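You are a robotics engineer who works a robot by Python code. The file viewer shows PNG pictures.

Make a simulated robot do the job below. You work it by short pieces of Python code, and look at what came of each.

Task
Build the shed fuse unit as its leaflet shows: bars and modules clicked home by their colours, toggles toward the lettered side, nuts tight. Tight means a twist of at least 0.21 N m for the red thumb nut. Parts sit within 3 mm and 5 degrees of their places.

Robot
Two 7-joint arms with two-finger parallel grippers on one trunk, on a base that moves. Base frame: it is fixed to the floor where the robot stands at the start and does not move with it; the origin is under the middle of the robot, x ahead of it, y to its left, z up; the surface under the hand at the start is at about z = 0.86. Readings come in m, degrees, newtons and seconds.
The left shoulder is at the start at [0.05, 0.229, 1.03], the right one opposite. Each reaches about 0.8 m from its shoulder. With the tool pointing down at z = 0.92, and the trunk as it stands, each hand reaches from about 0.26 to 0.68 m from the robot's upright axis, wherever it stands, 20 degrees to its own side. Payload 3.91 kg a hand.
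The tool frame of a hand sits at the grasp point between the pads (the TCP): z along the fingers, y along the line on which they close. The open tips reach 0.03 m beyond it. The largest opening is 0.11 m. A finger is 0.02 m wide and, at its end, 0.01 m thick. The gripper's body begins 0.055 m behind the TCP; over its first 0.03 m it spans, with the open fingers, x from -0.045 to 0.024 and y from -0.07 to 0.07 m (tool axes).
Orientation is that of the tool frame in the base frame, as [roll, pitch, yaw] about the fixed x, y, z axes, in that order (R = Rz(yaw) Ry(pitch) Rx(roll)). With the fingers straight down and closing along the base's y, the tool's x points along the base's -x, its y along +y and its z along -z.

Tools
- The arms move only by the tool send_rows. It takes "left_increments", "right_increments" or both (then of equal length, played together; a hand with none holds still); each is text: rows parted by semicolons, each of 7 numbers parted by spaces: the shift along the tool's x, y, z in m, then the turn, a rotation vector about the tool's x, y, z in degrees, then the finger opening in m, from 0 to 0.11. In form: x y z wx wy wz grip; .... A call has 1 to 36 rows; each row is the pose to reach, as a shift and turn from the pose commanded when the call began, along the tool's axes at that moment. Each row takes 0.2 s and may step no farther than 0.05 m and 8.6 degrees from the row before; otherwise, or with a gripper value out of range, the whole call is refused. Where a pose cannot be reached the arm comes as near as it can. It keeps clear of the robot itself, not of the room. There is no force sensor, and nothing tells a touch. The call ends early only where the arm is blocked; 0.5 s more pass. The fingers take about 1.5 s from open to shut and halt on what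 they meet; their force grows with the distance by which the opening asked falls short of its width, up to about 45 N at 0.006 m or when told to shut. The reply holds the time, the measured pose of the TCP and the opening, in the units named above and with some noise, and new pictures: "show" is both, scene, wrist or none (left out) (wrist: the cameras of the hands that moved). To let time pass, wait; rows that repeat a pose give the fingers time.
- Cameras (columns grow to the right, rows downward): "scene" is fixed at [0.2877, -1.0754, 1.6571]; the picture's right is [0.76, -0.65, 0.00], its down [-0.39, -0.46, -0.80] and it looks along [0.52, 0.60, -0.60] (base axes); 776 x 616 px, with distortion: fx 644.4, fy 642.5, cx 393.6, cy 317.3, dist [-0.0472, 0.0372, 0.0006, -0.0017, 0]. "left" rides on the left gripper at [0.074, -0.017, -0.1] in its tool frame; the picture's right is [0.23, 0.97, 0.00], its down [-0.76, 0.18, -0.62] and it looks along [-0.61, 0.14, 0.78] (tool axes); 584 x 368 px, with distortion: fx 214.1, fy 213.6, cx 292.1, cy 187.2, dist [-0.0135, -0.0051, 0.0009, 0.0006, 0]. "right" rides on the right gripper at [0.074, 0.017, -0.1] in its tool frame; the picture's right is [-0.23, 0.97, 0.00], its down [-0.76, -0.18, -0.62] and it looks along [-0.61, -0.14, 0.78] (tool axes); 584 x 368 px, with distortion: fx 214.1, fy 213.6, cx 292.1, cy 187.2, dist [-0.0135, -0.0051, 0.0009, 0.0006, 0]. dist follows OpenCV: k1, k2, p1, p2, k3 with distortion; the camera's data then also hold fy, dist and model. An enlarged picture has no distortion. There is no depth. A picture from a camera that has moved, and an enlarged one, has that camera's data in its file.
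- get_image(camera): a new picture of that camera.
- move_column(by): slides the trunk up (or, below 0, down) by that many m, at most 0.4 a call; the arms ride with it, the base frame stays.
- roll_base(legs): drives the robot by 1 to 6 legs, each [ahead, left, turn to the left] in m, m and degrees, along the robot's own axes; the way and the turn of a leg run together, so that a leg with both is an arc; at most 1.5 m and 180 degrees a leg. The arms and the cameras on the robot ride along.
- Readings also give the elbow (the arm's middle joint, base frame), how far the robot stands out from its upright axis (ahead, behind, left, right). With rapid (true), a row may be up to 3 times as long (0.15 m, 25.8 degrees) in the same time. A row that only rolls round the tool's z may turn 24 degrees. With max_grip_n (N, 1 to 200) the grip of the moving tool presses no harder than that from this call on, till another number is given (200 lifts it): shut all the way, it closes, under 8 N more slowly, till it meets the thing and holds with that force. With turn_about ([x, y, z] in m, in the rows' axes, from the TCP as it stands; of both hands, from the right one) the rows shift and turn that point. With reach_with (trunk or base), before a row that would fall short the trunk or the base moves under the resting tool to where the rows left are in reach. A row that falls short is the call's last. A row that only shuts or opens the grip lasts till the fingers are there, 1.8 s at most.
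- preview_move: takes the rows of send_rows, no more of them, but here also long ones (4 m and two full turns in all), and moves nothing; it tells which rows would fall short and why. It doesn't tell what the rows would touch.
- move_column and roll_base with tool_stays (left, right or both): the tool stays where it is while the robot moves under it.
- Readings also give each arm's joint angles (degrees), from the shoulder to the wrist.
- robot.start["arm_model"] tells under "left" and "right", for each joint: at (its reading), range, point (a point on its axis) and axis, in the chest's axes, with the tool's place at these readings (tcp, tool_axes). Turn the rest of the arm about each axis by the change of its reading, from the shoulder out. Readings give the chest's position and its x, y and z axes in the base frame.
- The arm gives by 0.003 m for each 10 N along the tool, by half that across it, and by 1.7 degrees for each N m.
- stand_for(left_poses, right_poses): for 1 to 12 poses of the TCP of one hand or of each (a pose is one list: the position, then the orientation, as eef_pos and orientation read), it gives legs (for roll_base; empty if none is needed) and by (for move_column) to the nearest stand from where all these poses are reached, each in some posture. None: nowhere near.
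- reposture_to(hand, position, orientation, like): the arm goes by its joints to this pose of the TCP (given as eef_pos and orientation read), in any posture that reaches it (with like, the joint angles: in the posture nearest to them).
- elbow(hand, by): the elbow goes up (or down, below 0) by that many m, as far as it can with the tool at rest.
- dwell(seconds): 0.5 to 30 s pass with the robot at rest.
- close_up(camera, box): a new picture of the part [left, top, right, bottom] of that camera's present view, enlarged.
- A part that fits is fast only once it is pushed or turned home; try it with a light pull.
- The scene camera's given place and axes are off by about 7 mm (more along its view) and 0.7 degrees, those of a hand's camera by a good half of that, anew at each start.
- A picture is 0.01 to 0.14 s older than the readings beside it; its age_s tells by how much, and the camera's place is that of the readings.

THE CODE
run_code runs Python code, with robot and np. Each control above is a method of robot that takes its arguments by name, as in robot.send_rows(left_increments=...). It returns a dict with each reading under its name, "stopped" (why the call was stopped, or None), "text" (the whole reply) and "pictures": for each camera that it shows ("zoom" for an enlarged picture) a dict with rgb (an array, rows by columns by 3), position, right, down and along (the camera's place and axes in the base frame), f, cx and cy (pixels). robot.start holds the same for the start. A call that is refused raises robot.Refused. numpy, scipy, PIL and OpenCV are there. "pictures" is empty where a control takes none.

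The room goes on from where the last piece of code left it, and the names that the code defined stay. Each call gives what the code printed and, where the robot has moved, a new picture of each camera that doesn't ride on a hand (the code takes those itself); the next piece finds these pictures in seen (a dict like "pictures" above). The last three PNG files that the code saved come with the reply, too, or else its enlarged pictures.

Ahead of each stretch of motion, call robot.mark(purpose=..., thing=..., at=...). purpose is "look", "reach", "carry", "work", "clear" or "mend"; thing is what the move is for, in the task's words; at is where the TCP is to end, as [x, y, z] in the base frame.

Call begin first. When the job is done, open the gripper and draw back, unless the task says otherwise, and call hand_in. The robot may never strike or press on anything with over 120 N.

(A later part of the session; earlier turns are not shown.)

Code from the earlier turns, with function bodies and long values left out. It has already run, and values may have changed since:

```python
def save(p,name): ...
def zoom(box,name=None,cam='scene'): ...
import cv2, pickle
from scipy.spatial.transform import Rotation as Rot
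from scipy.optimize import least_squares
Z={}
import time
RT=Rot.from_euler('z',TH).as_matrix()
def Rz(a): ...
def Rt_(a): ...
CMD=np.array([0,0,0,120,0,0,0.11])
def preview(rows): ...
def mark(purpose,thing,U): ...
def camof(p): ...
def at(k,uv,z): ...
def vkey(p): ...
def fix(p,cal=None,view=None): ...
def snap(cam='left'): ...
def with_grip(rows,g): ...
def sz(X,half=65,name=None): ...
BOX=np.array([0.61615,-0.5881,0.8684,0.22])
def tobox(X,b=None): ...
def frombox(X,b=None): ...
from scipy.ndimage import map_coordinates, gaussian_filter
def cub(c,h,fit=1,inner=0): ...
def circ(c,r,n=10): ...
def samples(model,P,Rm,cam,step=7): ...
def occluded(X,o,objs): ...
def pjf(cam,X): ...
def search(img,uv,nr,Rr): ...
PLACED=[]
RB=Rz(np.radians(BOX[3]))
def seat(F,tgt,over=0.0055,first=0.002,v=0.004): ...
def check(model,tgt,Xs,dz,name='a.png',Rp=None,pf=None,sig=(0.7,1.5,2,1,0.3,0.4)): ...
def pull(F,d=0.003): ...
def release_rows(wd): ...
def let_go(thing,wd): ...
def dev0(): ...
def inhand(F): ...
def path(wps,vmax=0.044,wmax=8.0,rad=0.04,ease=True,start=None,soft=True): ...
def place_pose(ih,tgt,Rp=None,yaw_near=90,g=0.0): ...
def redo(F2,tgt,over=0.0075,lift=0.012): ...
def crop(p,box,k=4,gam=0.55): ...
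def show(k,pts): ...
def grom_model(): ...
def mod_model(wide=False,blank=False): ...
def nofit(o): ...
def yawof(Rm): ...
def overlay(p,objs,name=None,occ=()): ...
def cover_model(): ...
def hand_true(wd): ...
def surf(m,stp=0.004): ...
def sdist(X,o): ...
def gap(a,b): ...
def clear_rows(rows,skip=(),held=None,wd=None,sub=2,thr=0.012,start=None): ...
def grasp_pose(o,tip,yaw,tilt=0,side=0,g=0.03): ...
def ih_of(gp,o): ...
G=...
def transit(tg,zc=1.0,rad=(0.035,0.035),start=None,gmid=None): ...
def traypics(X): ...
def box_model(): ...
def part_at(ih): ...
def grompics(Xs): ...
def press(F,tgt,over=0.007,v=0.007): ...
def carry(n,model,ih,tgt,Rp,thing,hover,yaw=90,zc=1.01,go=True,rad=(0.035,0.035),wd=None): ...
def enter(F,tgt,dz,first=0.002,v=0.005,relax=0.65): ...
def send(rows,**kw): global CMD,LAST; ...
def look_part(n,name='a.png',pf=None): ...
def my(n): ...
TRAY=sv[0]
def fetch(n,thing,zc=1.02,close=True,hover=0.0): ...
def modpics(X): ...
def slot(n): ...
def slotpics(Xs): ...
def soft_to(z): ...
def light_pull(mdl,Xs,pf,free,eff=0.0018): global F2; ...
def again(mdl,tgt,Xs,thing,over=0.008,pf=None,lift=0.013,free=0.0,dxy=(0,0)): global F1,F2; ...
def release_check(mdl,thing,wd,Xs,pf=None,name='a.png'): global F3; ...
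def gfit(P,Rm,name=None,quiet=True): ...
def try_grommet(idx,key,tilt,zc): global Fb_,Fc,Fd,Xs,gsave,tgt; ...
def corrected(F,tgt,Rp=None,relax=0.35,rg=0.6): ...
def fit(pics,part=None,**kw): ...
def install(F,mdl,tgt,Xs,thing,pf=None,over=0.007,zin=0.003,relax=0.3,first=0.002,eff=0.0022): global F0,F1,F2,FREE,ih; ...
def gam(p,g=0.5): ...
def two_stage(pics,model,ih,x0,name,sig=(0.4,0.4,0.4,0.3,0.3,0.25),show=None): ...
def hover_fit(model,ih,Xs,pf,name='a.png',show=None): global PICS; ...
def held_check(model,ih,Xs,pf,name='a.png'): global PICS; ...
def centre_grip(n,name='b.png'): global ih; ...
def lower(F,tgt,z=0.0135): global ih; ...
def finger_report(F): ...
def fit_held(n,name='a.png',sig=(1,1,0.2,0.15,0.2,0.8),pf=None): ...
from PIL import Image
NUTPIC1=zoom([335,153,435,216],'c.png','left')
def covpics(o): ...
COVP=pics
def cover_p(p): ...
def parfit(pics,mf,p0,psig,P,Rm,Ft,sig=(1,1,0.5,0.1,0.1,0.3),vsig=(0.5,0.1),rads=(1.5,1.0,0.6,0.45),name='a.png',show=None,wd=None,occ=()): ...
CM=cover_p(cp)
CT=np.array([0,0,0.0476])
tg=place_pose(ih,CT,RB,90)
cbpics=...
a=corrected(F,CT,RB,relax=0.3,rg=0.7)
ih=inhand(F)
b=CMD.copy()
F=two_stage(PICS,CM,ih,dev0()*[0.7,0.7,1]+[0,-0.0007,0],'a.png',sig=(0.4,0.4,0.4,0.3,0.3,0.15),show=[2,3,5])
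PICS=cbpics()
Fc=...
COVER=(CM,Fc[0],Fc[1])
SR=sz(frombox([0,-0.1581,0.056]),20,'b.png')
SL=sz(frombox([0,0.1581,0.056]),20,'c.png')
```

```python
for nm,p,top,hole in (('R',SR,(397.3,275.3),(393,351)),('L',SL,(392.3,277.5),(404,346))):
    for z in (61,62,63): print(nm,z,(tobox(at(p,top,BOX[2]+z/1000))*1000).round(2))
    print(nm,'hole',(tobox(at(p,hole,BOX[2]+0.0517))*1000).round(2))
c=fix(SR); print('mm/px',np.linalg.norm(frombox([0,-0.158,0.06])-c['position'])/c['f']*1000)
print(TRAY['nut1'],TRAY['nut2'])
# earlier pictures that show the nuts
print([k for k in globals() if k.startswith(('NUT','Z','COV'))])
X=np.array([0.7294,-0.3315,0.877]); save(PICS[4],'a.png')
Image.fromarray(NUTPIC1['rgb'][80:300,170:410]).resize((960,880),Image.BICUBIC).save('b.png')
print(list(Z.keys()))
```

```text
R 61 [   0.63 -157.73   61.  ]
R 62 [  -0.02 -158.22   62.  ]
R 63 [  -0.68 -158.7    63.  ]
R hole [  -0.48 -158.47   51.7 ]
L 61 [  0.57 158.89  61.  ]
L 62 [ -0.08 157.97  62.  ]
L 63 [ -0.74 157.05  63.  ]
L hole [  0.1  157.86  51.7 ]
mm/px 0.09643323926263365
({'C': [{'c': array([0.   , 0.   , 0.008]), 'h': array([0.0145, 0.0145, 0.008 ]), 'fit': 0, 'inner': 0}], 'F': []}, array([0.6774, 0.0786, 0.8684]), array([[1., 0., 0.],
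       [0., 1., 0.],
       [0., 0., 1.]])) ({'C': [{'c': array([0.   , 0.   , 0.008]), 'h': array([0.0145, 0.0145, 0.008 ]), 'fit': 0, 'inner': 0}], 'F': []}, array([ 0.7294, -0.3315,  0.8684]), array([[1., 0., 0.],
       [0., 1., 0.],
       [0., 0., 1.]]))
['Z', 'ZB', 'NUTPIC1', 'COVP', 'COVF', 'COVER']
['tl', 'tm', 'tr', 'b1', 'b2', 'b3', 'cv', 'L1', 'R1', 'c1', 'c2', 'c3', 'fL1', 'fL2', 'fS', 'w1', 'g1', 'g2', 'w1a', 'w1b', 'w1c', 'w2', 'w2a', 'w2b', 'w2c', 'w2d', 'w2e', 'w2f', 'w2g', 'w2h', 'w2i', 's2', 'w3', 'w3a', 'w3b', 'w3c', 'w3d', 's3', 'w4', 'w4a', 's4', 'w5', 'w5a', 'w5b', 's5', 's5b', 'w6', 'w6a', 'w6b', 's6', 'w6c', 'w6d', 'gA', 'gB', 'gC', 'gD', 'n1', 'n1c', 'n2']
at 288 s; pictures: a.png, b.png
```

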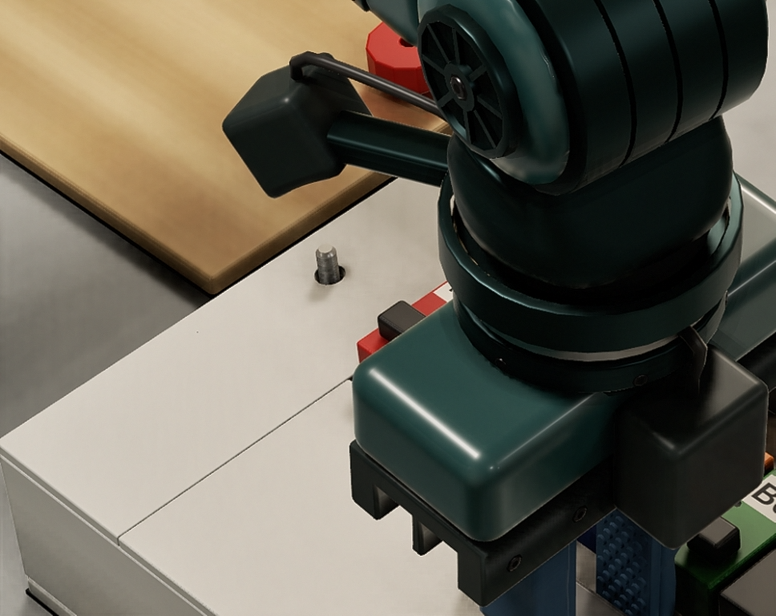

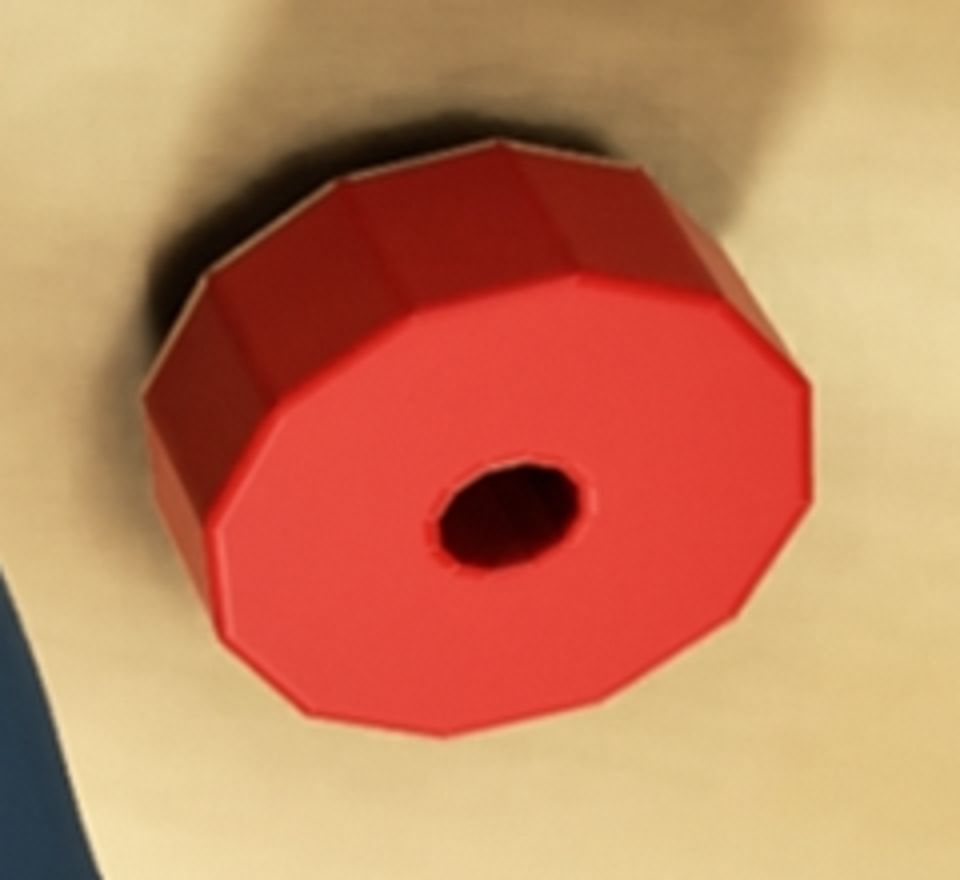

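```python
_samples0=samples if '_samples0' not in globals() else _samples0
def nut_model(R=15.0,z0=4.0,z1=16.0,rh=3.1):
    # corners at 15 deg + k*30, so that flats face +-x and +-y
    a=np.radians(15+30*np.arange(12)); V=np.c_[R*np.cos(a),R*np.sin(a)]/1000; f=R*np.cos(np.radians(15))-0.4; g=R*np.sin(np.radians(15))
    C=[cub((0,0,(z0+z1)/2),(f,g,(z1-z0)/2-0.2),0),cub((0,0,(z0+z1)/2),(g,f,(z1-z0)/2-0.2),0),cub((0,0,(z0+z1)/2),(R*0.68,R*0.68,(z1-z0)/2-0.2),0),cub((0,0,z0/2),(6,6,z0/2),0)]
    return dict(C=C,F=[circ((0,0,z1),rh,12)],PR=(V,z0/1000,z1/1000))
def samples(model,P,Rm,cam,step=7):
    pts,dirs,ws=_samples0(model,P,Rm,cam,step)
    if 'PR' not in model: return pts,dirs,ws
    V,z0,z1=model['PR']; o=(np.array(cam['position'])-P)@Rm; A=[];D=[];W=[]
    def add(a,b,wt):
        Lp=np.linalg.norm(b-a)*cam['f']/np.linalg.norm((a+b)/2-o); n=int(min(10,max(2,Lp/step)))
        for t in np.linspace(0.15,0.85,n): A.append(a+(b-a)*t); D.append((b-a)/np.linalg.norm(b-a)); W.append(wt)
    vis=[((V[k]+V[(k+1)%12])/2)@(o[:2]-(V[k]+V[(k+1)%12])/2)>0 for k in range(12)]
    for k in range(12):
        a,b=V[k],V[(k+1)%12]
        add(np.r_[a,z1],np.r_[b,z1],0.4 if vis[k] else 1)
        if vis[k]: add(np.r_[a,z0],np.r_[b,z0],1)
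        if vis[k]!=vis[k-1]: add(np.r_[a,z0],np.r_[a,z1],1)
    return np.vstack([pts,A]),np.vstack([dirs,D]),np.r_[ws,W]
for nm in ('nut1','nut2'):
    X=TRAY[nm][1]+[0,0,0.012]; out=[]
    for k,p in list(Z.items())+[('cov%d'%i,p) for i,p in enumerate(COVP)]:
        try:
            c=fix(p); uv=pjf(c,X[None])[0]; H,W_=p['rgb'].shape[:2]; dep=(X-c['position'])@c['along']
            if dep>0 and 20<uv[0]<W_-20 and 20<uv[1]<H-20: out.append((k,camof(p),round(c['f']/dep/1000,1),uv.round().tolist(),p['rgb'][int(uv[1])+0,int(uv[0])+int(c['f']/dep*0.008)].tolist()))
        except Exception as e: pass
    print(nm,out)
```

```text
nut1 [('tl', 'scene', np.float64(2.9), [358.0, 337.0], [168, 30, 21]), ('L1', 'left', np.float64(1.2), [410.0, 156.0], [208, 102, 89]), ('fS', 'scene', np.float64(2.4), [739.0, 253.0], [168, 30, 21]), ('w1', 'left', np.float64(0.7), [486.0, 49.0], [150, 123, 83]), ('g1', 'scene', np.float64(2.1), [603.0, 81.0], [177, 35, 26]), ('g2', 'scene', np.float64(2.4), [204.0, 519.0], [176, 33, 24]), ('w6', 'left', np.float64(1.3), [340.0, 141.0], [97, 15, 11]), ('w6a', 'left', np.float64(3.7), [348.0, 328.0], [96, 18, 11]), ('w6b', 'left', np.float64(3.7), [320.0, 93.0], [90, 14, 8]), ('s6', 'scene', np.float64(2.7), [480.0, 306.0], [71, 13, 6]), ('cov3', 'scene', np.float64(2.7), [63.0, 555.0], [204, 49, 39])]
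nut2 [('tm', 'scene', np.float64(3.1), [662.0, 438.0], [201, 68, 56]), ('fL1', 'left', np.float64(1.2), [318.0, 243.0], [42, 57, 65]), ('w1', 'left', np.float64(0.4), [510.0, 65.0], [196, 98, 86]), ('w1c', 'left', np.float64(1.0), [309.0, 174.0], [227, 138, 124]), ('s2', 'scene', np.float64(3.4), [459.0, 346.0], [178, 64, 53]), ('w3', 'left', np.float64(0.7), [325.0, 263.0], [48, 50, 42]), ('w4', 'left', np.float64(0.8), [327.0, 293.0], [69, 71, 62]), ('w6', 'left', np.float64(0.5), [277.0, 330.0], [29, 47, 38])]
at 288 s; pictures: none, as the robot has not moved
```

```python
def nut_edges(cams,pics,m,P,Rm,rad,occ=()):
    M=[]
    for ci,(cam,p) in enumerate(zip(cams,pics)):
        img=gaussian_filter(np.sqrt(p['rgb'].astype(np.float32))*16,(0.7,0.7,0))
        pts,dirs,ws=samples(m,P,Rm,cam,5); X=pts@Rm.T+P; uv=pjf(cam,X); H,W_=img.shape[:2]; dep=(X-cam['position'])@cam['along']
        ok=(uv[:,0]>6)&(uv[:,0]<W_-6)&(uv[:,1]>6)&(uv[:,1]<H-6)
        if occ: ok&=~occluded(X,cam['position'],occ)
        if ok.sum()<2: continue
        t=pjf(cam,X[ok]+dirs[ok]@Rm.T*2e-4)-uv[ok]; t/=np.linalg.norm(t,axis=1)[:,None]; nr=np.c_[-t[:,1],t[:,0]]
        ppm=cam['f']/np.median(dep)/1000; d,g=search(img,uv[ok],nr,max(2,round(rad*ppm)))
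        M.append((ci,pts[ok],uv[ok]+nr*d[:,None],nr,ws[ok]*np.clip((g-2)/10,0,1),ppm))
    return M
def nut_shape_fit(pics,cams,xy,yaw0,par=(15,4,16,3.1),fixpar=False,name=None):
    x=np.r_[xy[0]*1000,xy[1]*1000,yaw0,par]; x0=x.copy(); S=np.array([2,2,20]+([1e-3]*4 if fixpar else [1,2,2,0.5]))
    def pose(x): return np.array([x[0]/1000,x[1]/1000,0.8683]),Rz(np.radians(x[2]))
    for rad in (2.0,1.3,0.9,0.6):
        m=nut_model(*x[3:]); M=nut_edges(cams,pics,m,*pose(x),rad); xs=x.copy()
        def remap(pts,x):
            r=np.linalg.norm(pts[:,:2],axis=1); hole=r<0.006; q=pts.copy()
            q[:,:2]*=np.where(hole,x[6]/xs[6],x[3]/xs[3])[:,None]
            q[:,2]=(x[4]+(pts[:,2]*1000-xs[4])/(xs[5]-xs[4])*(x[5]-x[4]))/1000; return q
        def res(x):
            P,Rm=pose(x); e=np.concatenate([((pjf(cams[ci],remap(pts,x)@Rm.T+P)-uvm)*nr).sum(1)*wt for ci,pts,uvm,nr,wt,_ in M])
            return np.r_[np.sign(e)*np.sqrt(np.log1p(e**2)),(x-x0)/S]
        s=least_squares(res,x,x_scale=S); x=s.x
    if name:
        ims=[]; P,Rm=pose(x)
        for ci,pts,uvm,nr,wt,ppm in M:
            uv=pjf(cams[ci],remap(pts,x)@Rm.T+P); c=uv.mean(0); hw=22*ppm; k=200/hw
            im=cv2.warpAffine(pics[ci]['rgb'],np.array([[k,0,200-k*c[0]],[0,k,200-k*c[1]]]),(400,400),flags=cv2.INTER_CUBIC)
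            for q in (uv-c)*k+200: cv2.circle(im,(int(q[0]*8),int(q[1]*8)),8,(0,255,0),-1,cv2.LINE_AA,3)
            ims.append(im)
        Image.fromarray(np.hstack(ims)).save(name)
    return x,s.cost/len(s.fun)
vk={vkey(NUTPIC1):np.r_[np.array([-0.53,0.57,1.79])/1000,np.radians([0.06,0.06,-0.08])]}
p1=[Z['tl'],Z['g2'],NUTPIC1]; c1=[fix(Z['tl']),fix(Z['g2']),fix(NUTPIC1,None,vk)]
best=min([nut_shape_fit(p1,c1,(0.6774,0.0786),y) for y in (0,7.5,15,22.5)],key=lambda r:r[1]); print(best)
N1,_=nut_shape_fit(p1,c1,best[0][:2]/1000,best[0][2],best[0][3:],name='a.png'); print(N1)
p2=[Z['tm'],Z['s2']]; c2=[fix(p) for p in p2]
best=min([nut_shape_fit(p2,c2,(0.7294,-0.3315),y,N1[3:],True) for y in (0,7.5,15,22.5)],key=lambda r:r[1]); print(best)
N2,_=nut_shape_fit(p2,c2,best[0][:2]/1000,best[0][2],N1[3:],True,name='b.png'); print(N2)
zoom([722,415,746,434],'c.png')
```

```text
(array([677.1239,  79.0153,   5.7392,  14.3813,   4.0897,  15.5594,   3.2997]), np.float64(0.11627784544750436))
[677.1253  79.0173   5.7315  14.381    4.0872  15.5569   3.3028]
(array([ 729.4554, -330.9794,   10.9265,   14.381 ,    4.0872,   15.5569,    3.3028]), np.float64(0.06979233774506173))
[ 729.4591 -330.9831   11.1552   14.381     4.0872   15.5569    3.3028]
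at 288 s; pictures: a.png, b.png, c.png
```

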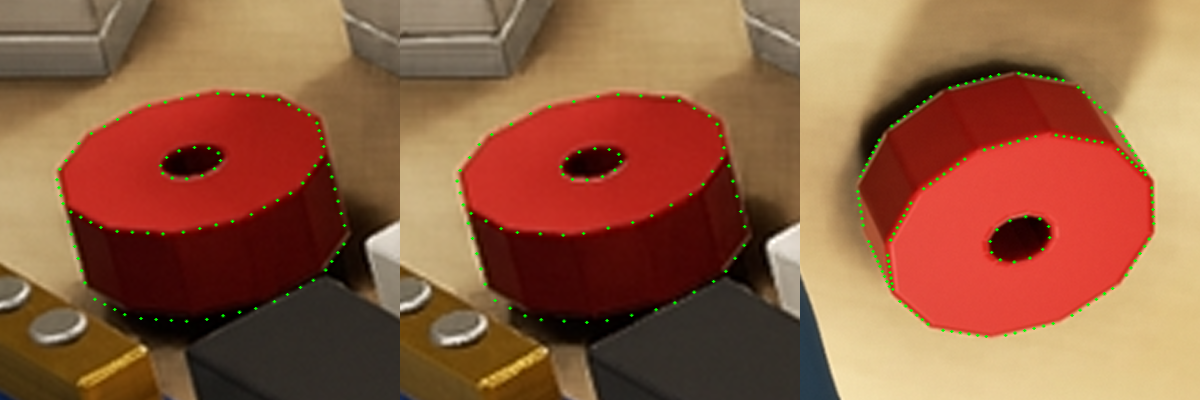

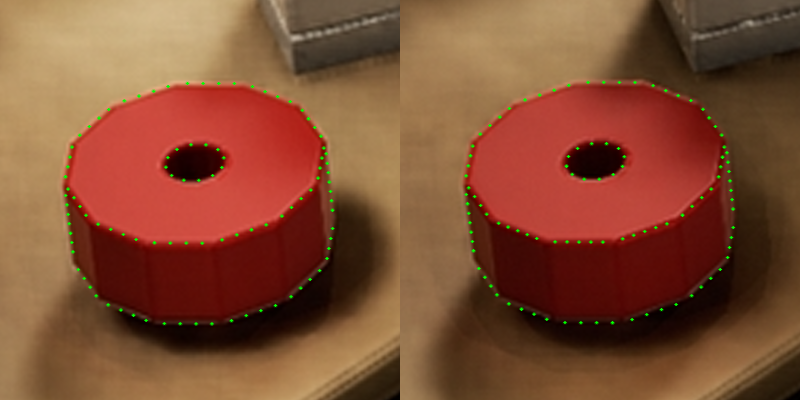

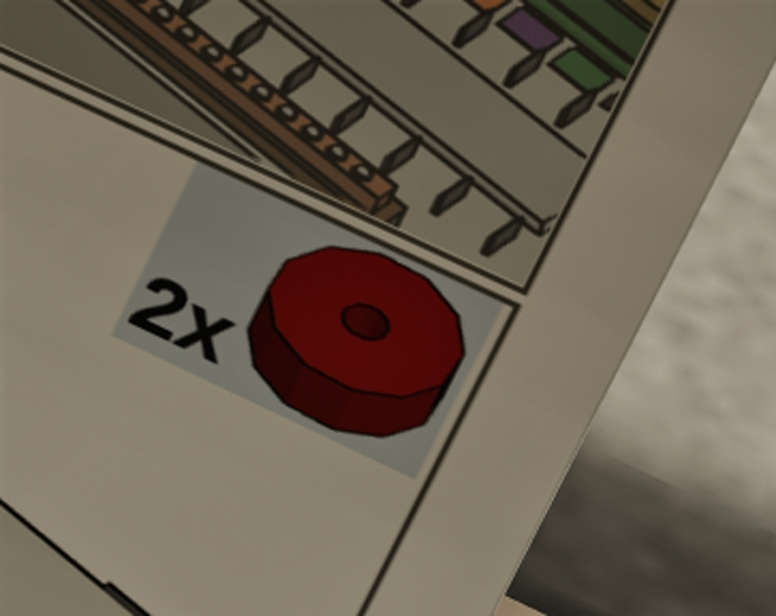

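```python
NM=nut_model(14.4,4.1,15.6,3.3)
TRAY['nut1']=(NM,np.array([N1[0]/1000,N1[1]/1000,0.8683]),Rz(np.radians(N1[2])))
TRAY['nut2']=(NM,np.array([N2[0]/1000,N2[1]/1000,0.8683]),Rz(np.radians(N2[2])))
n='nut2'; thing='red thumb nut'
G[n]=grasp_pose(TRAY[n],(0,0,3.3),N2[2]+180,0,0,0.042); print(G[n])
def nutpics(X):
    w=snap(); return [zoom([215,95,355,183],None,'left'),zoom([150,20,430,196],None,'left'),sz(X,45)]
ok=fetch(n,thing,zc=1.0,close=False,hover=0.018)
if ok:
    time.sleep(0.5); o=TRAY[n]; pics=nutpics(o[1]+[0,0,0.012]); save(snap(),'b.png')
    Fp=fit(pics,o,held=False,sig=(0.5,0.5,0.1,0.01,0.01,2),vsig=(1.5,0.1),usebox=False,rads=(2.5,1.5,1,0.6,0.45),x0=dev0()*0.8,static=[],name='a.png')
```

```text
[  0.7295  -0.331    0.9016 191.1552   0.       0.       0.042 ]
18 every row is in reach {('hand', 'p8'): (0.0057, 0), ('hand', 'p11'): (0.0057, 0), ('hand', 'p16'): (0.0055, 0), ('hand', 'nut2'): (0.0095, 17)}
t=291.6 err [-1.1, 1.4, -0.4, 0.0, -0.0, 0.2] w 0.0425 q [42, 94, -65, 91, 93, -67, 70] chest z 1.2153
  0P:125/0.10 1P:61/0.16 2P:72/0.09 | tool dev mm [-1.61 -0.21  0.86] deg [ 0.01 -0.    0.  ]  | part [ 0.7294 -0.331   0.8683] rpy [-0.    0.   11.33]
at 292 s; pictures: scene, b.png, a.png
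```

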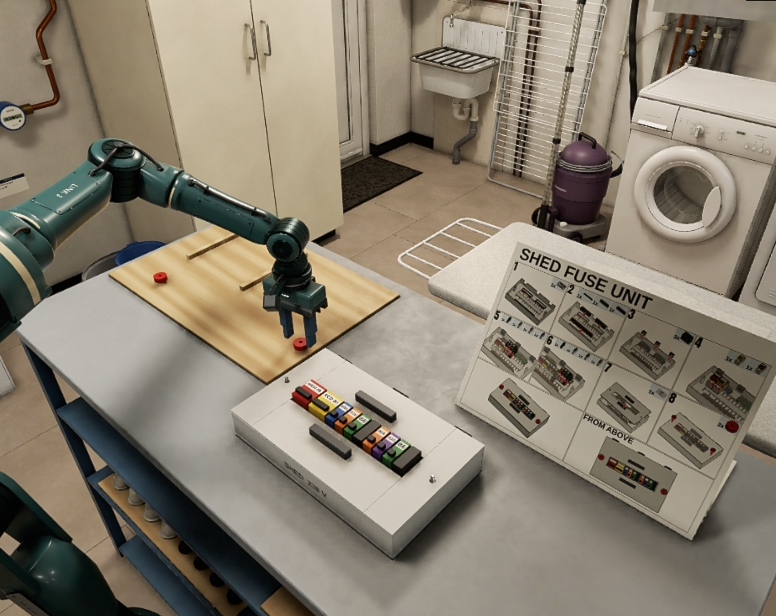

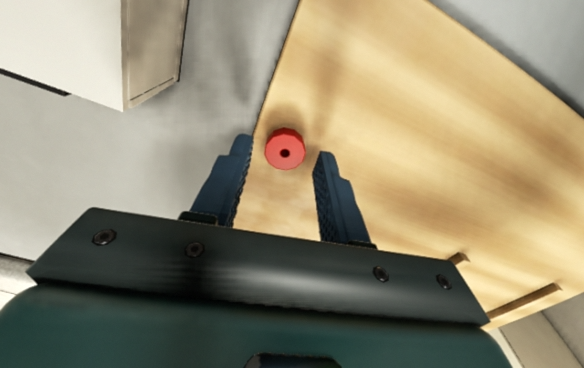

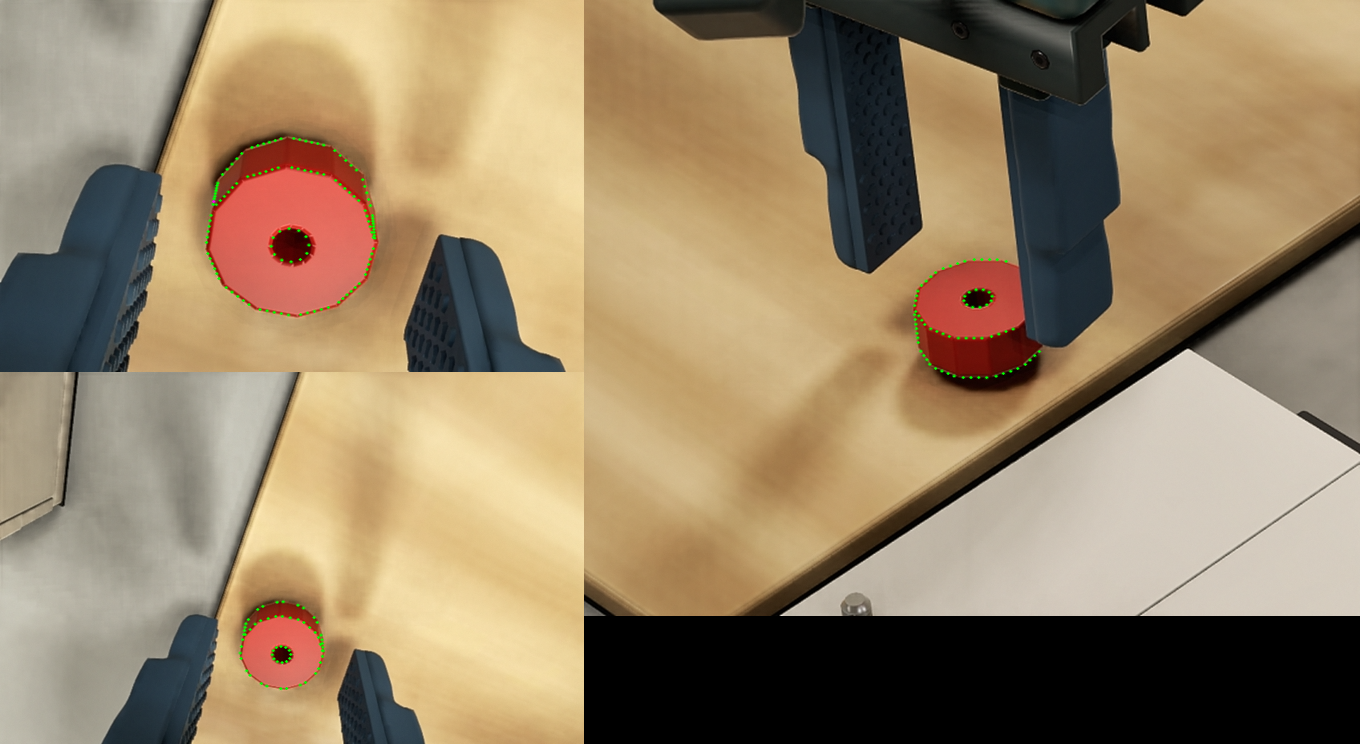

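```python
o=(NM,Fp[0],Fp[1]); TRAY[n]=o
gp=grasp_pose(o,(0,0,3.3),yawof(o[2])+180,0,0,CMD[6]); dv=Fp[2]-CMD[:3]; gp[:3]-=0.6*dv+0.4*np.array([-0.0008,-0.0001,0.0008]); print('shift',((gp[:3]-CMD[:3])*1000).round(2))
send(with_grip(path([gp],vmax=0.018),0.0),max_grip_n=15)
time.sleep(0.3); pics=nutpics(o[1]+[0,0,0.012])
Fp=fit(pics,o,held=False,sig=(0.8,0.8,0.1,0.1,0.1,2),vsig=(1.5,0.1),usebox=False,rads=(2.5,1.5,1,0.6,0.45),x0=dev0()*0.8,static=[],name='a.png')
ih=inhand(Fp); print('in hand',(ih[0]*1000).round(2),Rot.from_matrix(ih[1]).as_euler('xyz',degrees=True).round(2))
```

```text
shift [  1.27   0.15 -18.85]
t=294.0 err [-0.2, 1.3, -0.2, -0.2, -0.1, 0.0] w 0.0276 q [40, 93, -66, 90, 92, -65, 69] chest z 1.2153
  0P:97/0.15 1P:54/0.17 2P:54/0.09 | tool dev mm [-0.88  0.19  0.49] deg [ 0.   -0.02 -0.  ]  | part [ 0.7294 -0.331   0.8683] rpy [ 0.    0.02 12.08]
in hand [ 0.54 -0.23 32.96] [-180.     -0.04  179.25]
at 294 s; pictures: scene, a.png
```

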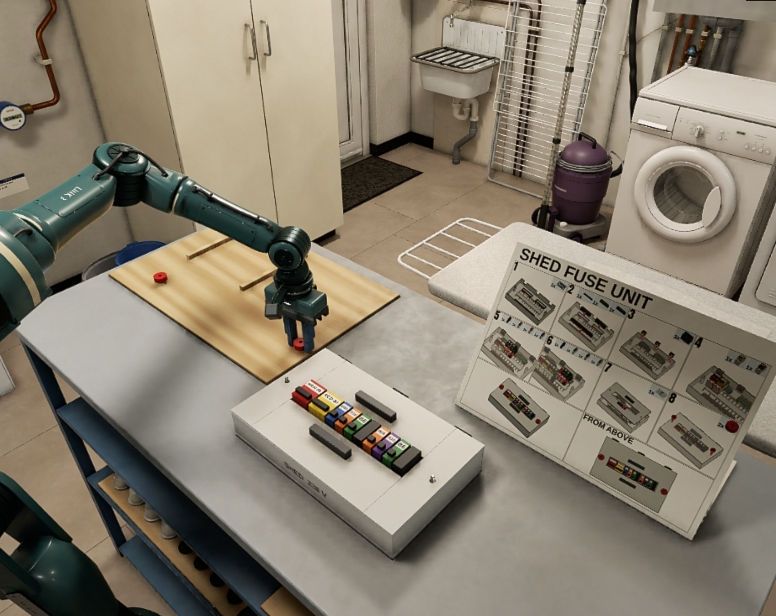

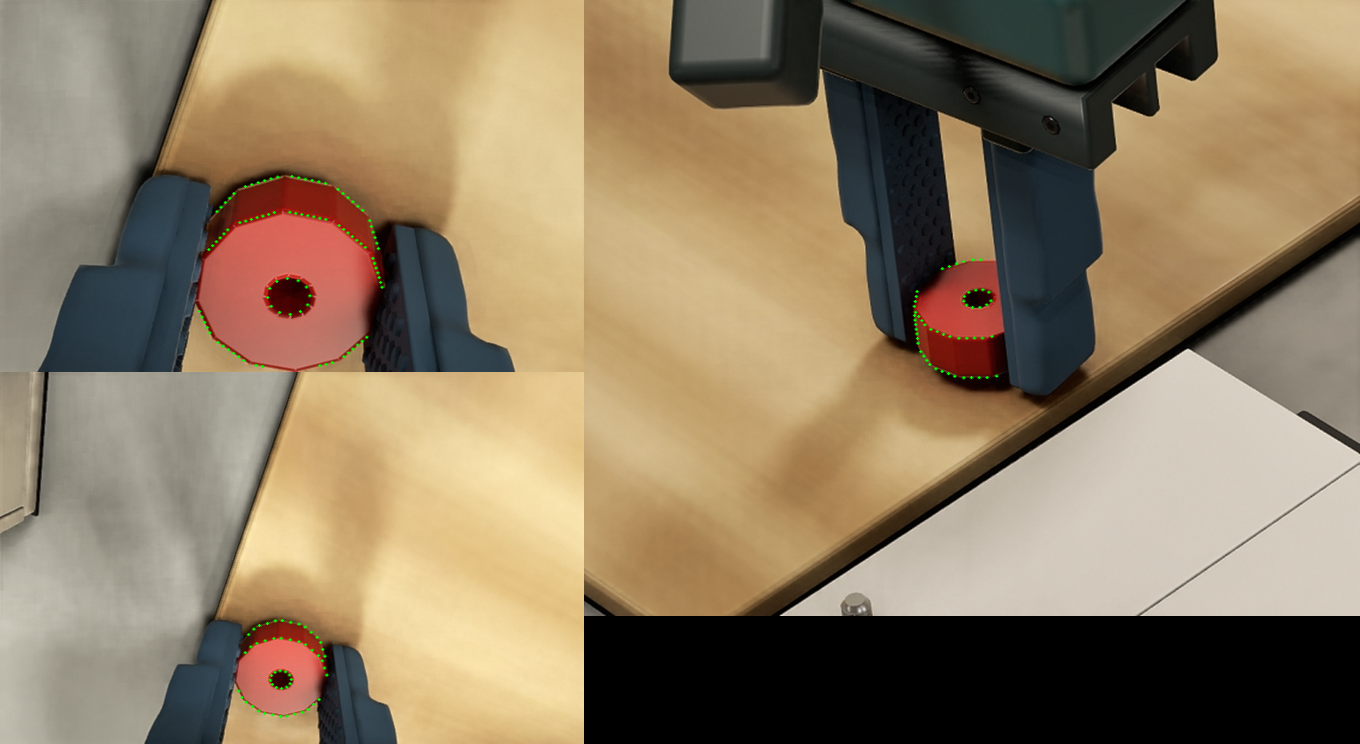

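```python
TRAY.pop(n,None)
STUD={'L':np.array([0,0.1581,0.062]),'R':np.array([0,-0.1581,0.062])}; ST=STUD['L']
DEV=np.array([-0.0003,-0.0004,0.0002])
def nut_pose(ih,zb,yaw,g=0.0,dev=None):
    Rm=RT.T@Rt_((yaw,0,0)); return np.r_[frombox([ST[0],ST[1],zb])-Rm@ih[0]-(DEV if dev is None else dev),yaw,0,0,g]
hv=nut_pose(ih,0.066,262.0); rows=transit(hv,0.995,(0.03,0.018)); pv=preview(rows); cl=clear_rows(rows,held=(NM,ih),wd=0.0276,thr=0.02); print(hv,len(rows),pv,cl)
def studpics(Xs):
    w=snap(); return [zoom([215,105,355,193],None,'left'),zoom([150,0,430,176],None,'left'),zoom([30,40,290,204],None,'left'),zoom([300,60,560,224],None,'left'),sz(Xs,50)]
if 'every row' in pv and min([v[0] for v in cl.values()]+[1])>0.002:
    mark('carry',thing,nut_pose(ih,0.061,262.0)); send(rows)
    Xs=frombox(ST)+[0,-0.008,0.003]; time.sleep(0.6); PICS=studpics(Xs); save(snap(),'b.png')
    F=two_stage(PICS,NM,ih,dev0()*0.7+[0,-0.0007,0],'a.png',sig=(0.3,0.3,0.3,0.2,0.2,1.0)); print(LAST["left joints allow a turn about the tool's z of"])
```

```text
[  0.6157  -0.429    0.9672 262.       0.       0.       0.    ] 15 every row is in reach {('part', 'box'): (0.004, 14), ('hand', 'box'): (0.013, 14), ('part', 'p16'): (0.0141, 14), ('hand', 'p16'): (0.0171, 14)}
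t=297.5 err [1.9, 1.5, -0.7, -0.3, -0.0, 0.1] w 0.0276 q [48, 87, -58, 112, 84, -82, 168] chest z 1.2137
  0P:104/0.04 1P:41/0.11 2P:30/0.10 3P:7/0.16 4P:54/0.18 | tool dev mm [ 1.55  0.45 -0.35] deg [-0.1  -0.14 -0.08]  | part in box mm [  1.83 158.67  65.68] rpy [-0.16  0.09 82.35]
[340.0, 0.0]
at 297 s; pictures: scene, b.png, a.png
```

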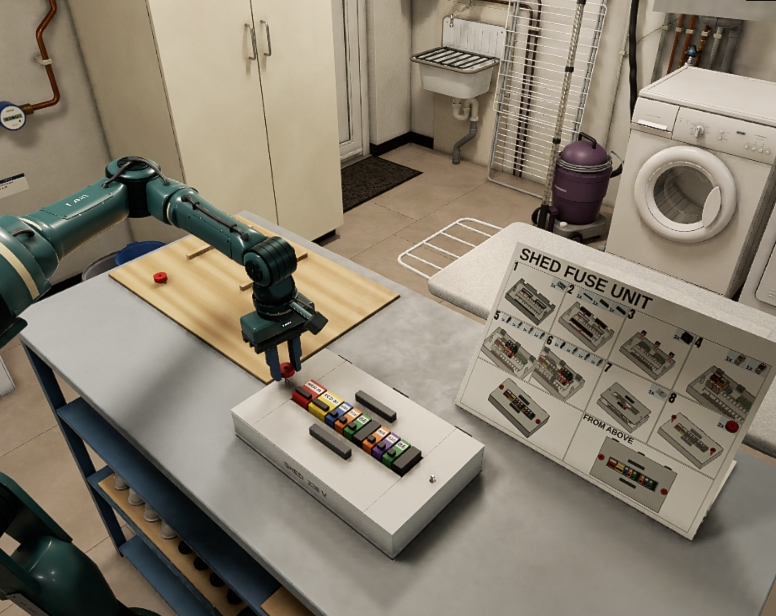

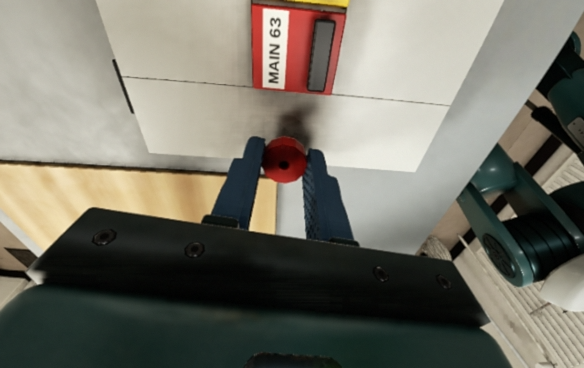

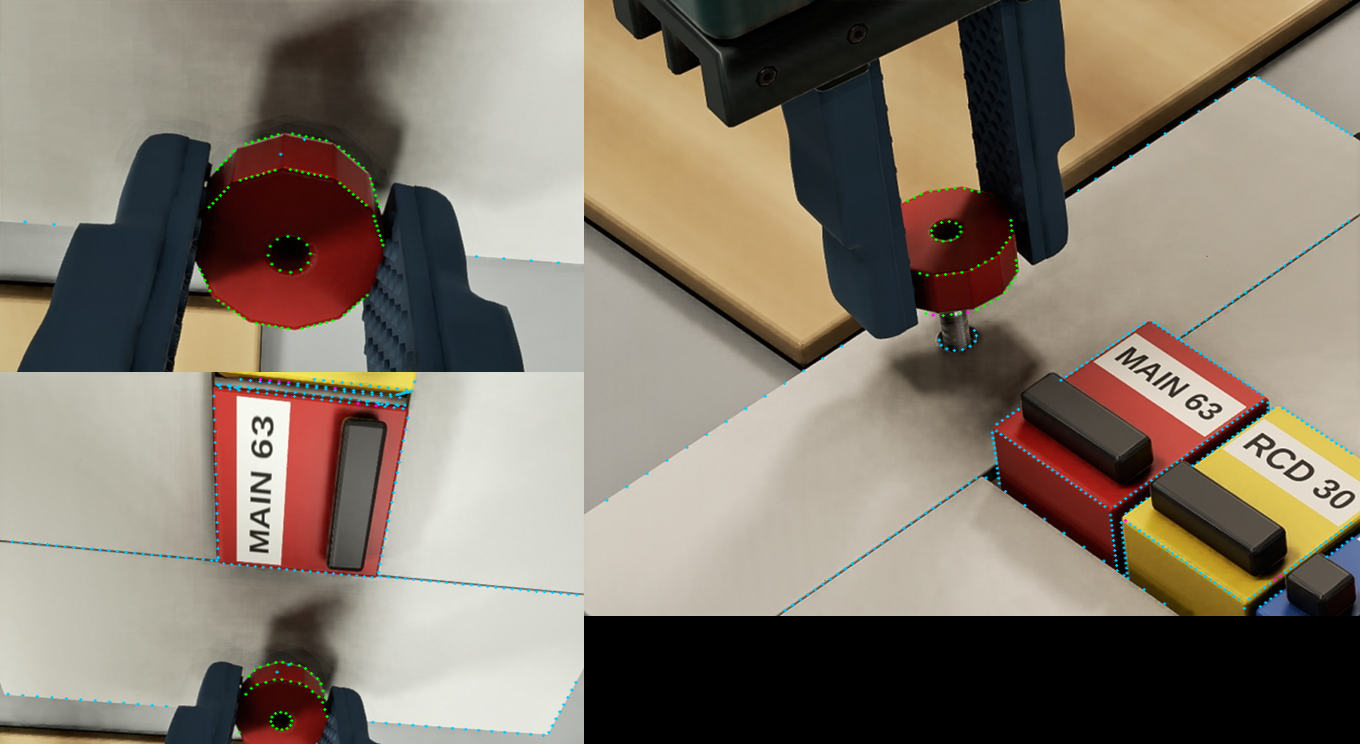

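```python
ih=inhand(F); e=RB@(tobox(F[0])-ST); a=CMD.copy(); a[:2]-=0.68*e[:2]; b=a.copy(); a[2]-=0.0012; b[2]-=tobox(F[0])[2]-0.0598
mark('work',thing,b)
send(path([a,b],vmax=0.002,rad=0.0007)); time.sleep(0.3)
def nut_check(name='a.png',sig=(0.3,0.3,0.4,0.3,0.3,1.5)):
    global PICS; PICS=studpics(Xs); return two_stage(PICS,NM,ih,dev0()*[0.7,0.7,1]+[0,-0.0007,0],name,sig=sig)
F=nut_check()
```

```text
t=298.5 err [0.9, 1.6, 0.5, -0.4, -0.1, 0.1] w 0.0276 q [48, 86, -58, 112, 84, -82, 169] chest z 1.2137
  0P:104/0.04 1P:41/0.08 2P:30/0.09 3P:7/0.15 4P:54/0.14 | tool dev mm [0.21 0.13 0.49] deg [-0.34 -0.09 -0.28]  | part in box mm [ -0.79 157.73  60.73] rpy [-0.07  0.41 82.12]
at 299 s; pictures: scene, a.png
```

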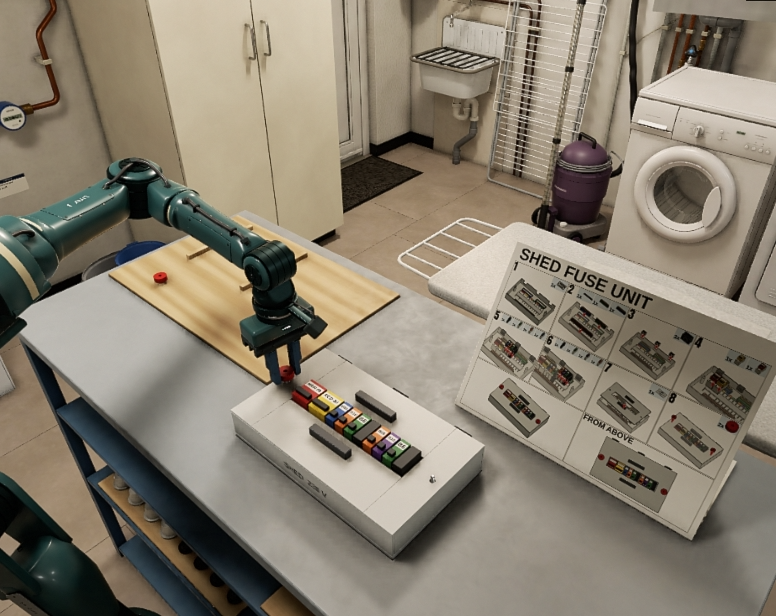

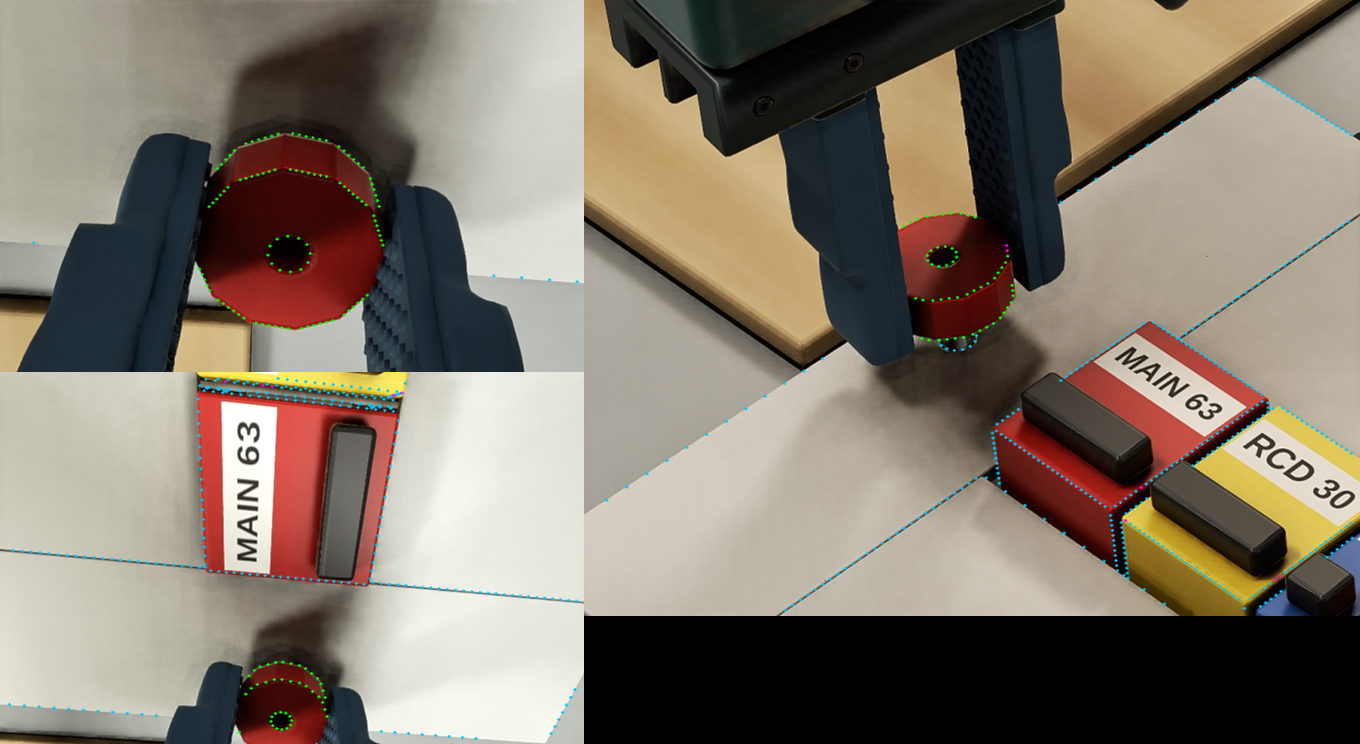

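```python
ih=inhand(F); b=CMD.copy(); b[0]+=0.0004; b[1]+=0.0002; b[2]-=0.0022
send(path([b],vmax=0.0012)); time.sleep(0.3); F=nut_check()
```

```text
t=299.6 err [-0.0, 1.2, 2.2, -0.2, -0.0, 0.4] w 0.0276 q [48, 86, -58, 113, 84, -82, 169] chest z 1.2137
  0P:104/0.04 1P:41/0.07 2P:30/0.08 3P:7/0.19 4P:56/0.11 | tool dev mm [-0.44 -0.26  2.61] deg [-0.12 -0.24 -0.14]  | part in box mm [ -0.92 157.58  60.77] rpy [-0.14  0.21 82.25]
at 300 s; pictures: scene, a.png
```

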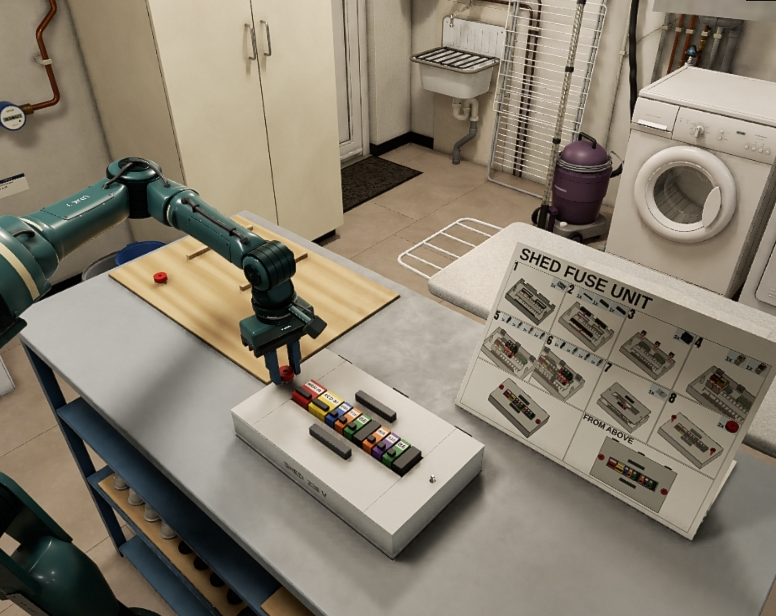

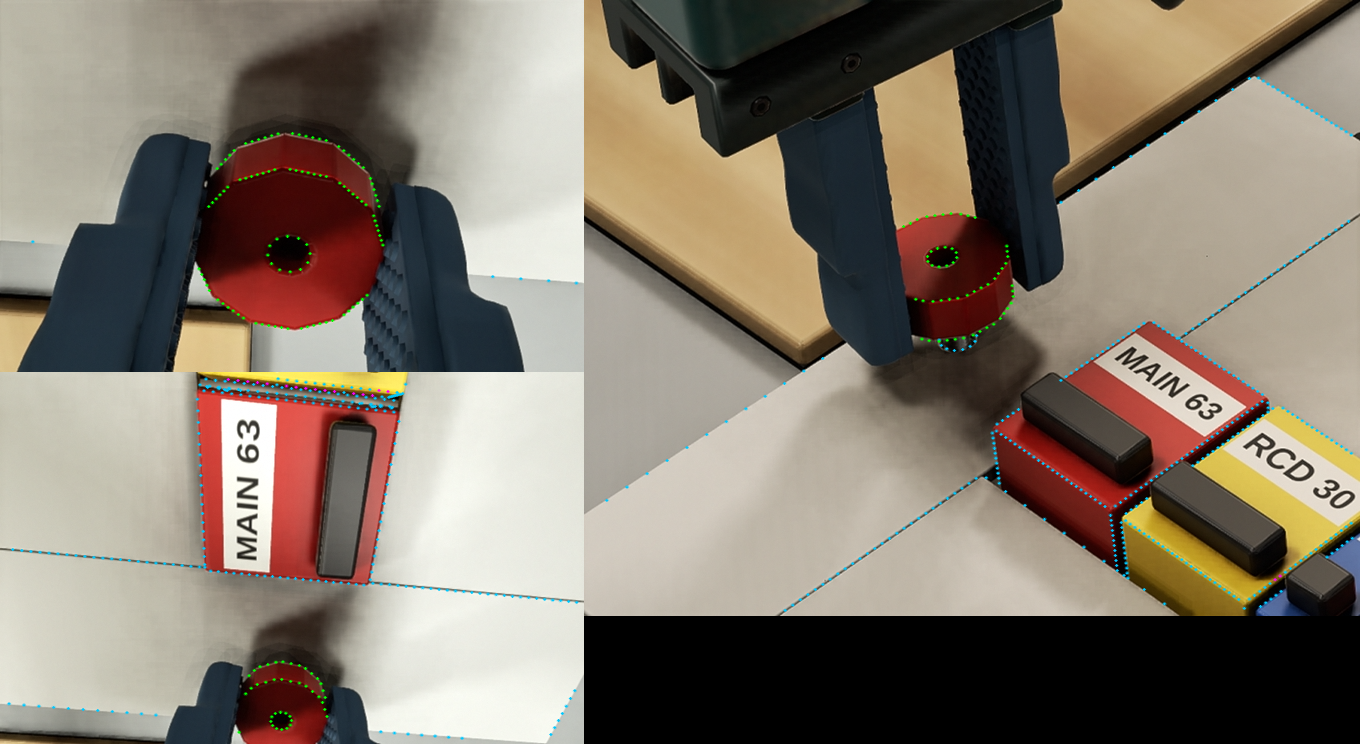

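```python
ih=inhand(F); print('ih',(ih[0]*1000).round(2))
def ramp(total,step=23.5):
    T_=abs(total); N=1
    while True:
        k=np.arange(N); v=np.minimum(1,np.minimum((k+1)/2.2,(N-k)/2.2))
        if v.sum()*step>=T_: break
        N+=1
    return np.cumsum(v)/v.sum()
def turn_rows(deg,cxy,dz,off=(0,0),g=None,start=None,step=23.5):
    """roll by deg (negative = clockwise from above) so that the point 'off' of the tool ends on, and keeps to, cxy"""
    s=CMD.copy() if start is None else np.array(start); off=np.r_[off[0],off[1],0]; rows=[]
    c0=s[:2]+((RT.T@Rt_(s[3:6]))@off)[:2]
    for f in ramp(deg,step):
        r=s.copy(); r[3]+=deg*f; r[2]+=dz*f; ff=min(1,f*abs(deg)/min(abs(deg),60))
        r[:2]=c0+(np.array(cxy)-c0)*ff-((RT.T@Rt_(r[3:6]))@off)[:2]
        if g is not None: r[6]=g
        rows.append(r)
    return np.array(rows)
CXY=frombox(ST)[:2]-np.array([0.0001,0.0001])
rows=turn_rows(-330,CXY,-0.0003,off=ih[0][:2]); print(len(rows),preview(rows))
mark('work',thing,rows[-1])
try:
    send(rows); time.sleep(0.3); F=nut_check(); print(LAST["left joints allow a turn about the tool's z of"])
except robot.Refused as e: print('refused',e)
```

```text
ih [ 0.96 -0.21 32.52]
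16 every row is in reach
t=303.2 err [-1.2, 2.8, 0.6, 0.0, -0.5, 0.5] w 0.0263 q [43, 86, -54, 112, 83, -82, -161] chest z 1.2174
  0P:94/0.11 1P:40/0.17 2P:28/0.15 3P:5/0.22 4P:41/0.18 | tool dev mm [-0.76  0.36  0.56] deg [ 0.53 -0.35  0.25]  | part in box mm [ -0.45 157.82  57.84] rpy [ -0.34  -0.31 112.02]
[10.0, -330.0]
at 303 s; pictures: scene, a.png
```

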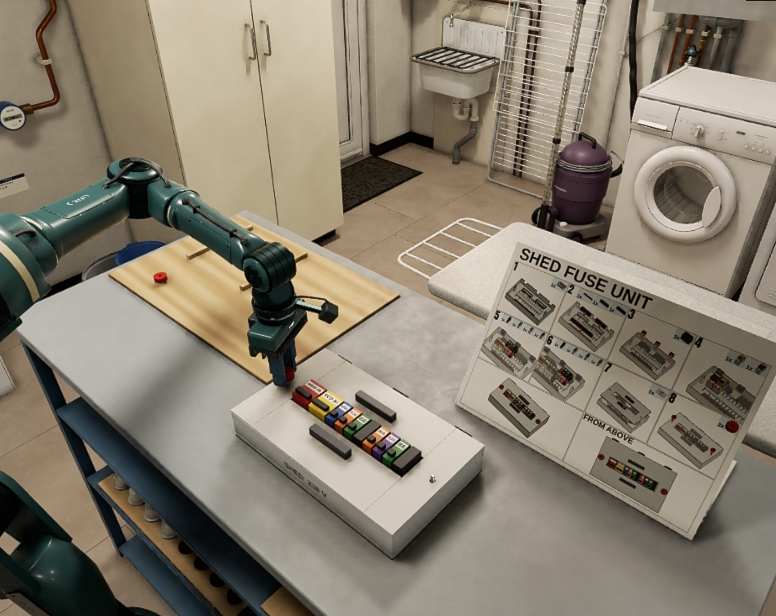

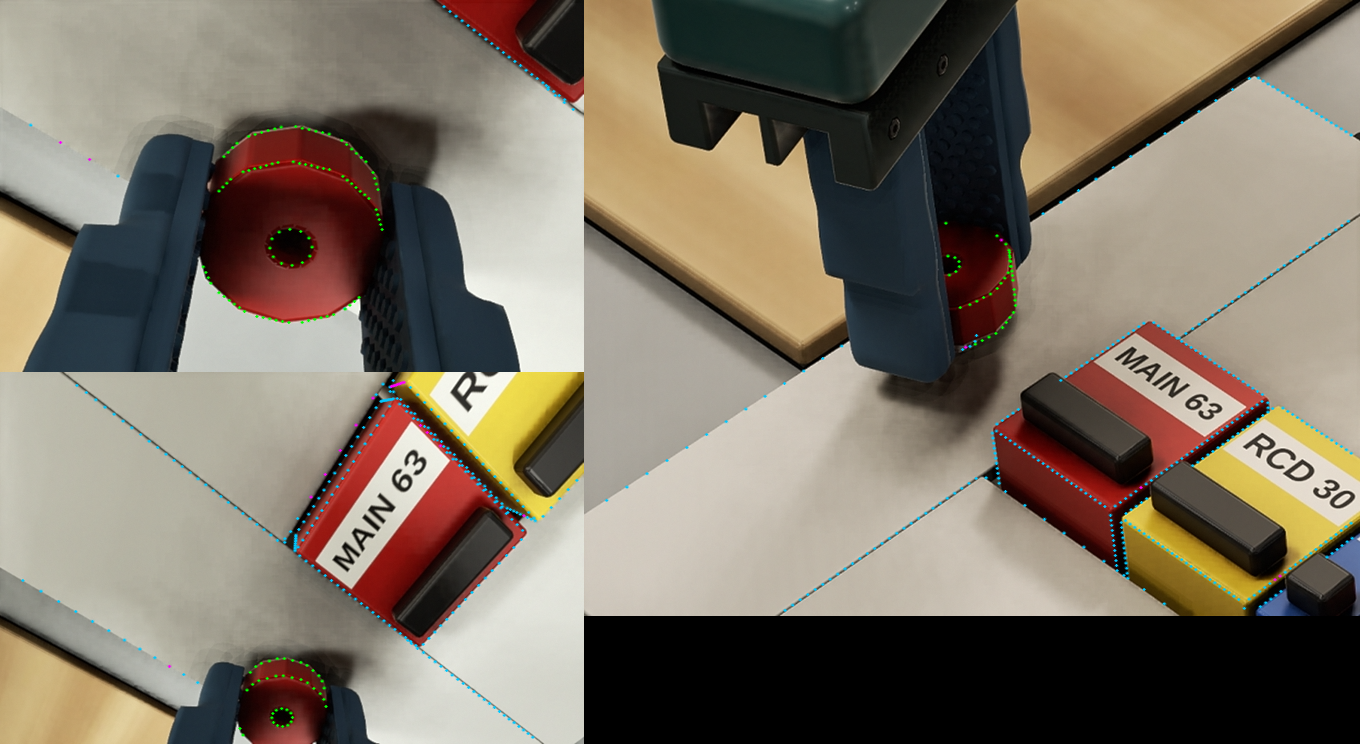

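```python
ih=inhand(F); print('ih',(ih[0]*1000).round(2)); NUT=(NM,F[0],F[1])
def nut_free(name='a.png'):
    global PICS,NUT; PICS=studpics(Xs)
    Fq=fit(PICS,NUT,held=False,sig=(0.4,0.4,1.0,0.3,0.3,4),vsig=(1.5,0.2),rads=(2.5,1.5,1,0.6,0.45),x0=dev0()*0.7+[0,-0.0007,0],name=name); NUT=(NM,Fq[0],Fq[1]); return Fq
def back_rows(yaw,zb,cxy,g=0.037):
    s=CMD.copy(); s[6]=g; zt=BOX[2]+zb+0.0328
    return np.vstack([s,turn_rows(yaw-CMD[3],cxy,zt-CMD[2],start=s)])
rows=back_rows(262.2,tobox(F[0])[2],frombox(ST)[:2]-np.array([0.0,0.0])); print(len(rows),preview(rows),clear_rows(rows))
mark('work',thing,rows[-1]); send(rows); time.sleep(0.3); F=nut_free(); print('ih',(inhand(F)[0]*1000).round(2))
```

```text
ih [ 1.82 -0.08 33.09]
17 every row is in reach {('hand', 'box'): (0.0057, 0), ('hand', 'p16'): (0.0087, 2), ('hand', 'p6'): (0.0093, 5)}
t=307.2 err [-0.6, 1.6, 1.4, -0.1, -0.3, -0.1] w 0.0372 q [35, 85, -45, 112, 83, -83, 169] chest z 1.2174
  0P:144/0.06 1P:62/0.12 2P:46/0.09 3P:13/0.15 4P:78/0.15 | tool dev mm [-0.87  0.23  0.54] deg [-0.12  0.15 -0.12]  | part in box mm [  0.02 158.38  56.43] rpy [ -0.06  -0.05 104.11]
ih [-0.26 -0.96 34.74]
at 307 s; pictures: scene, a.png
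```

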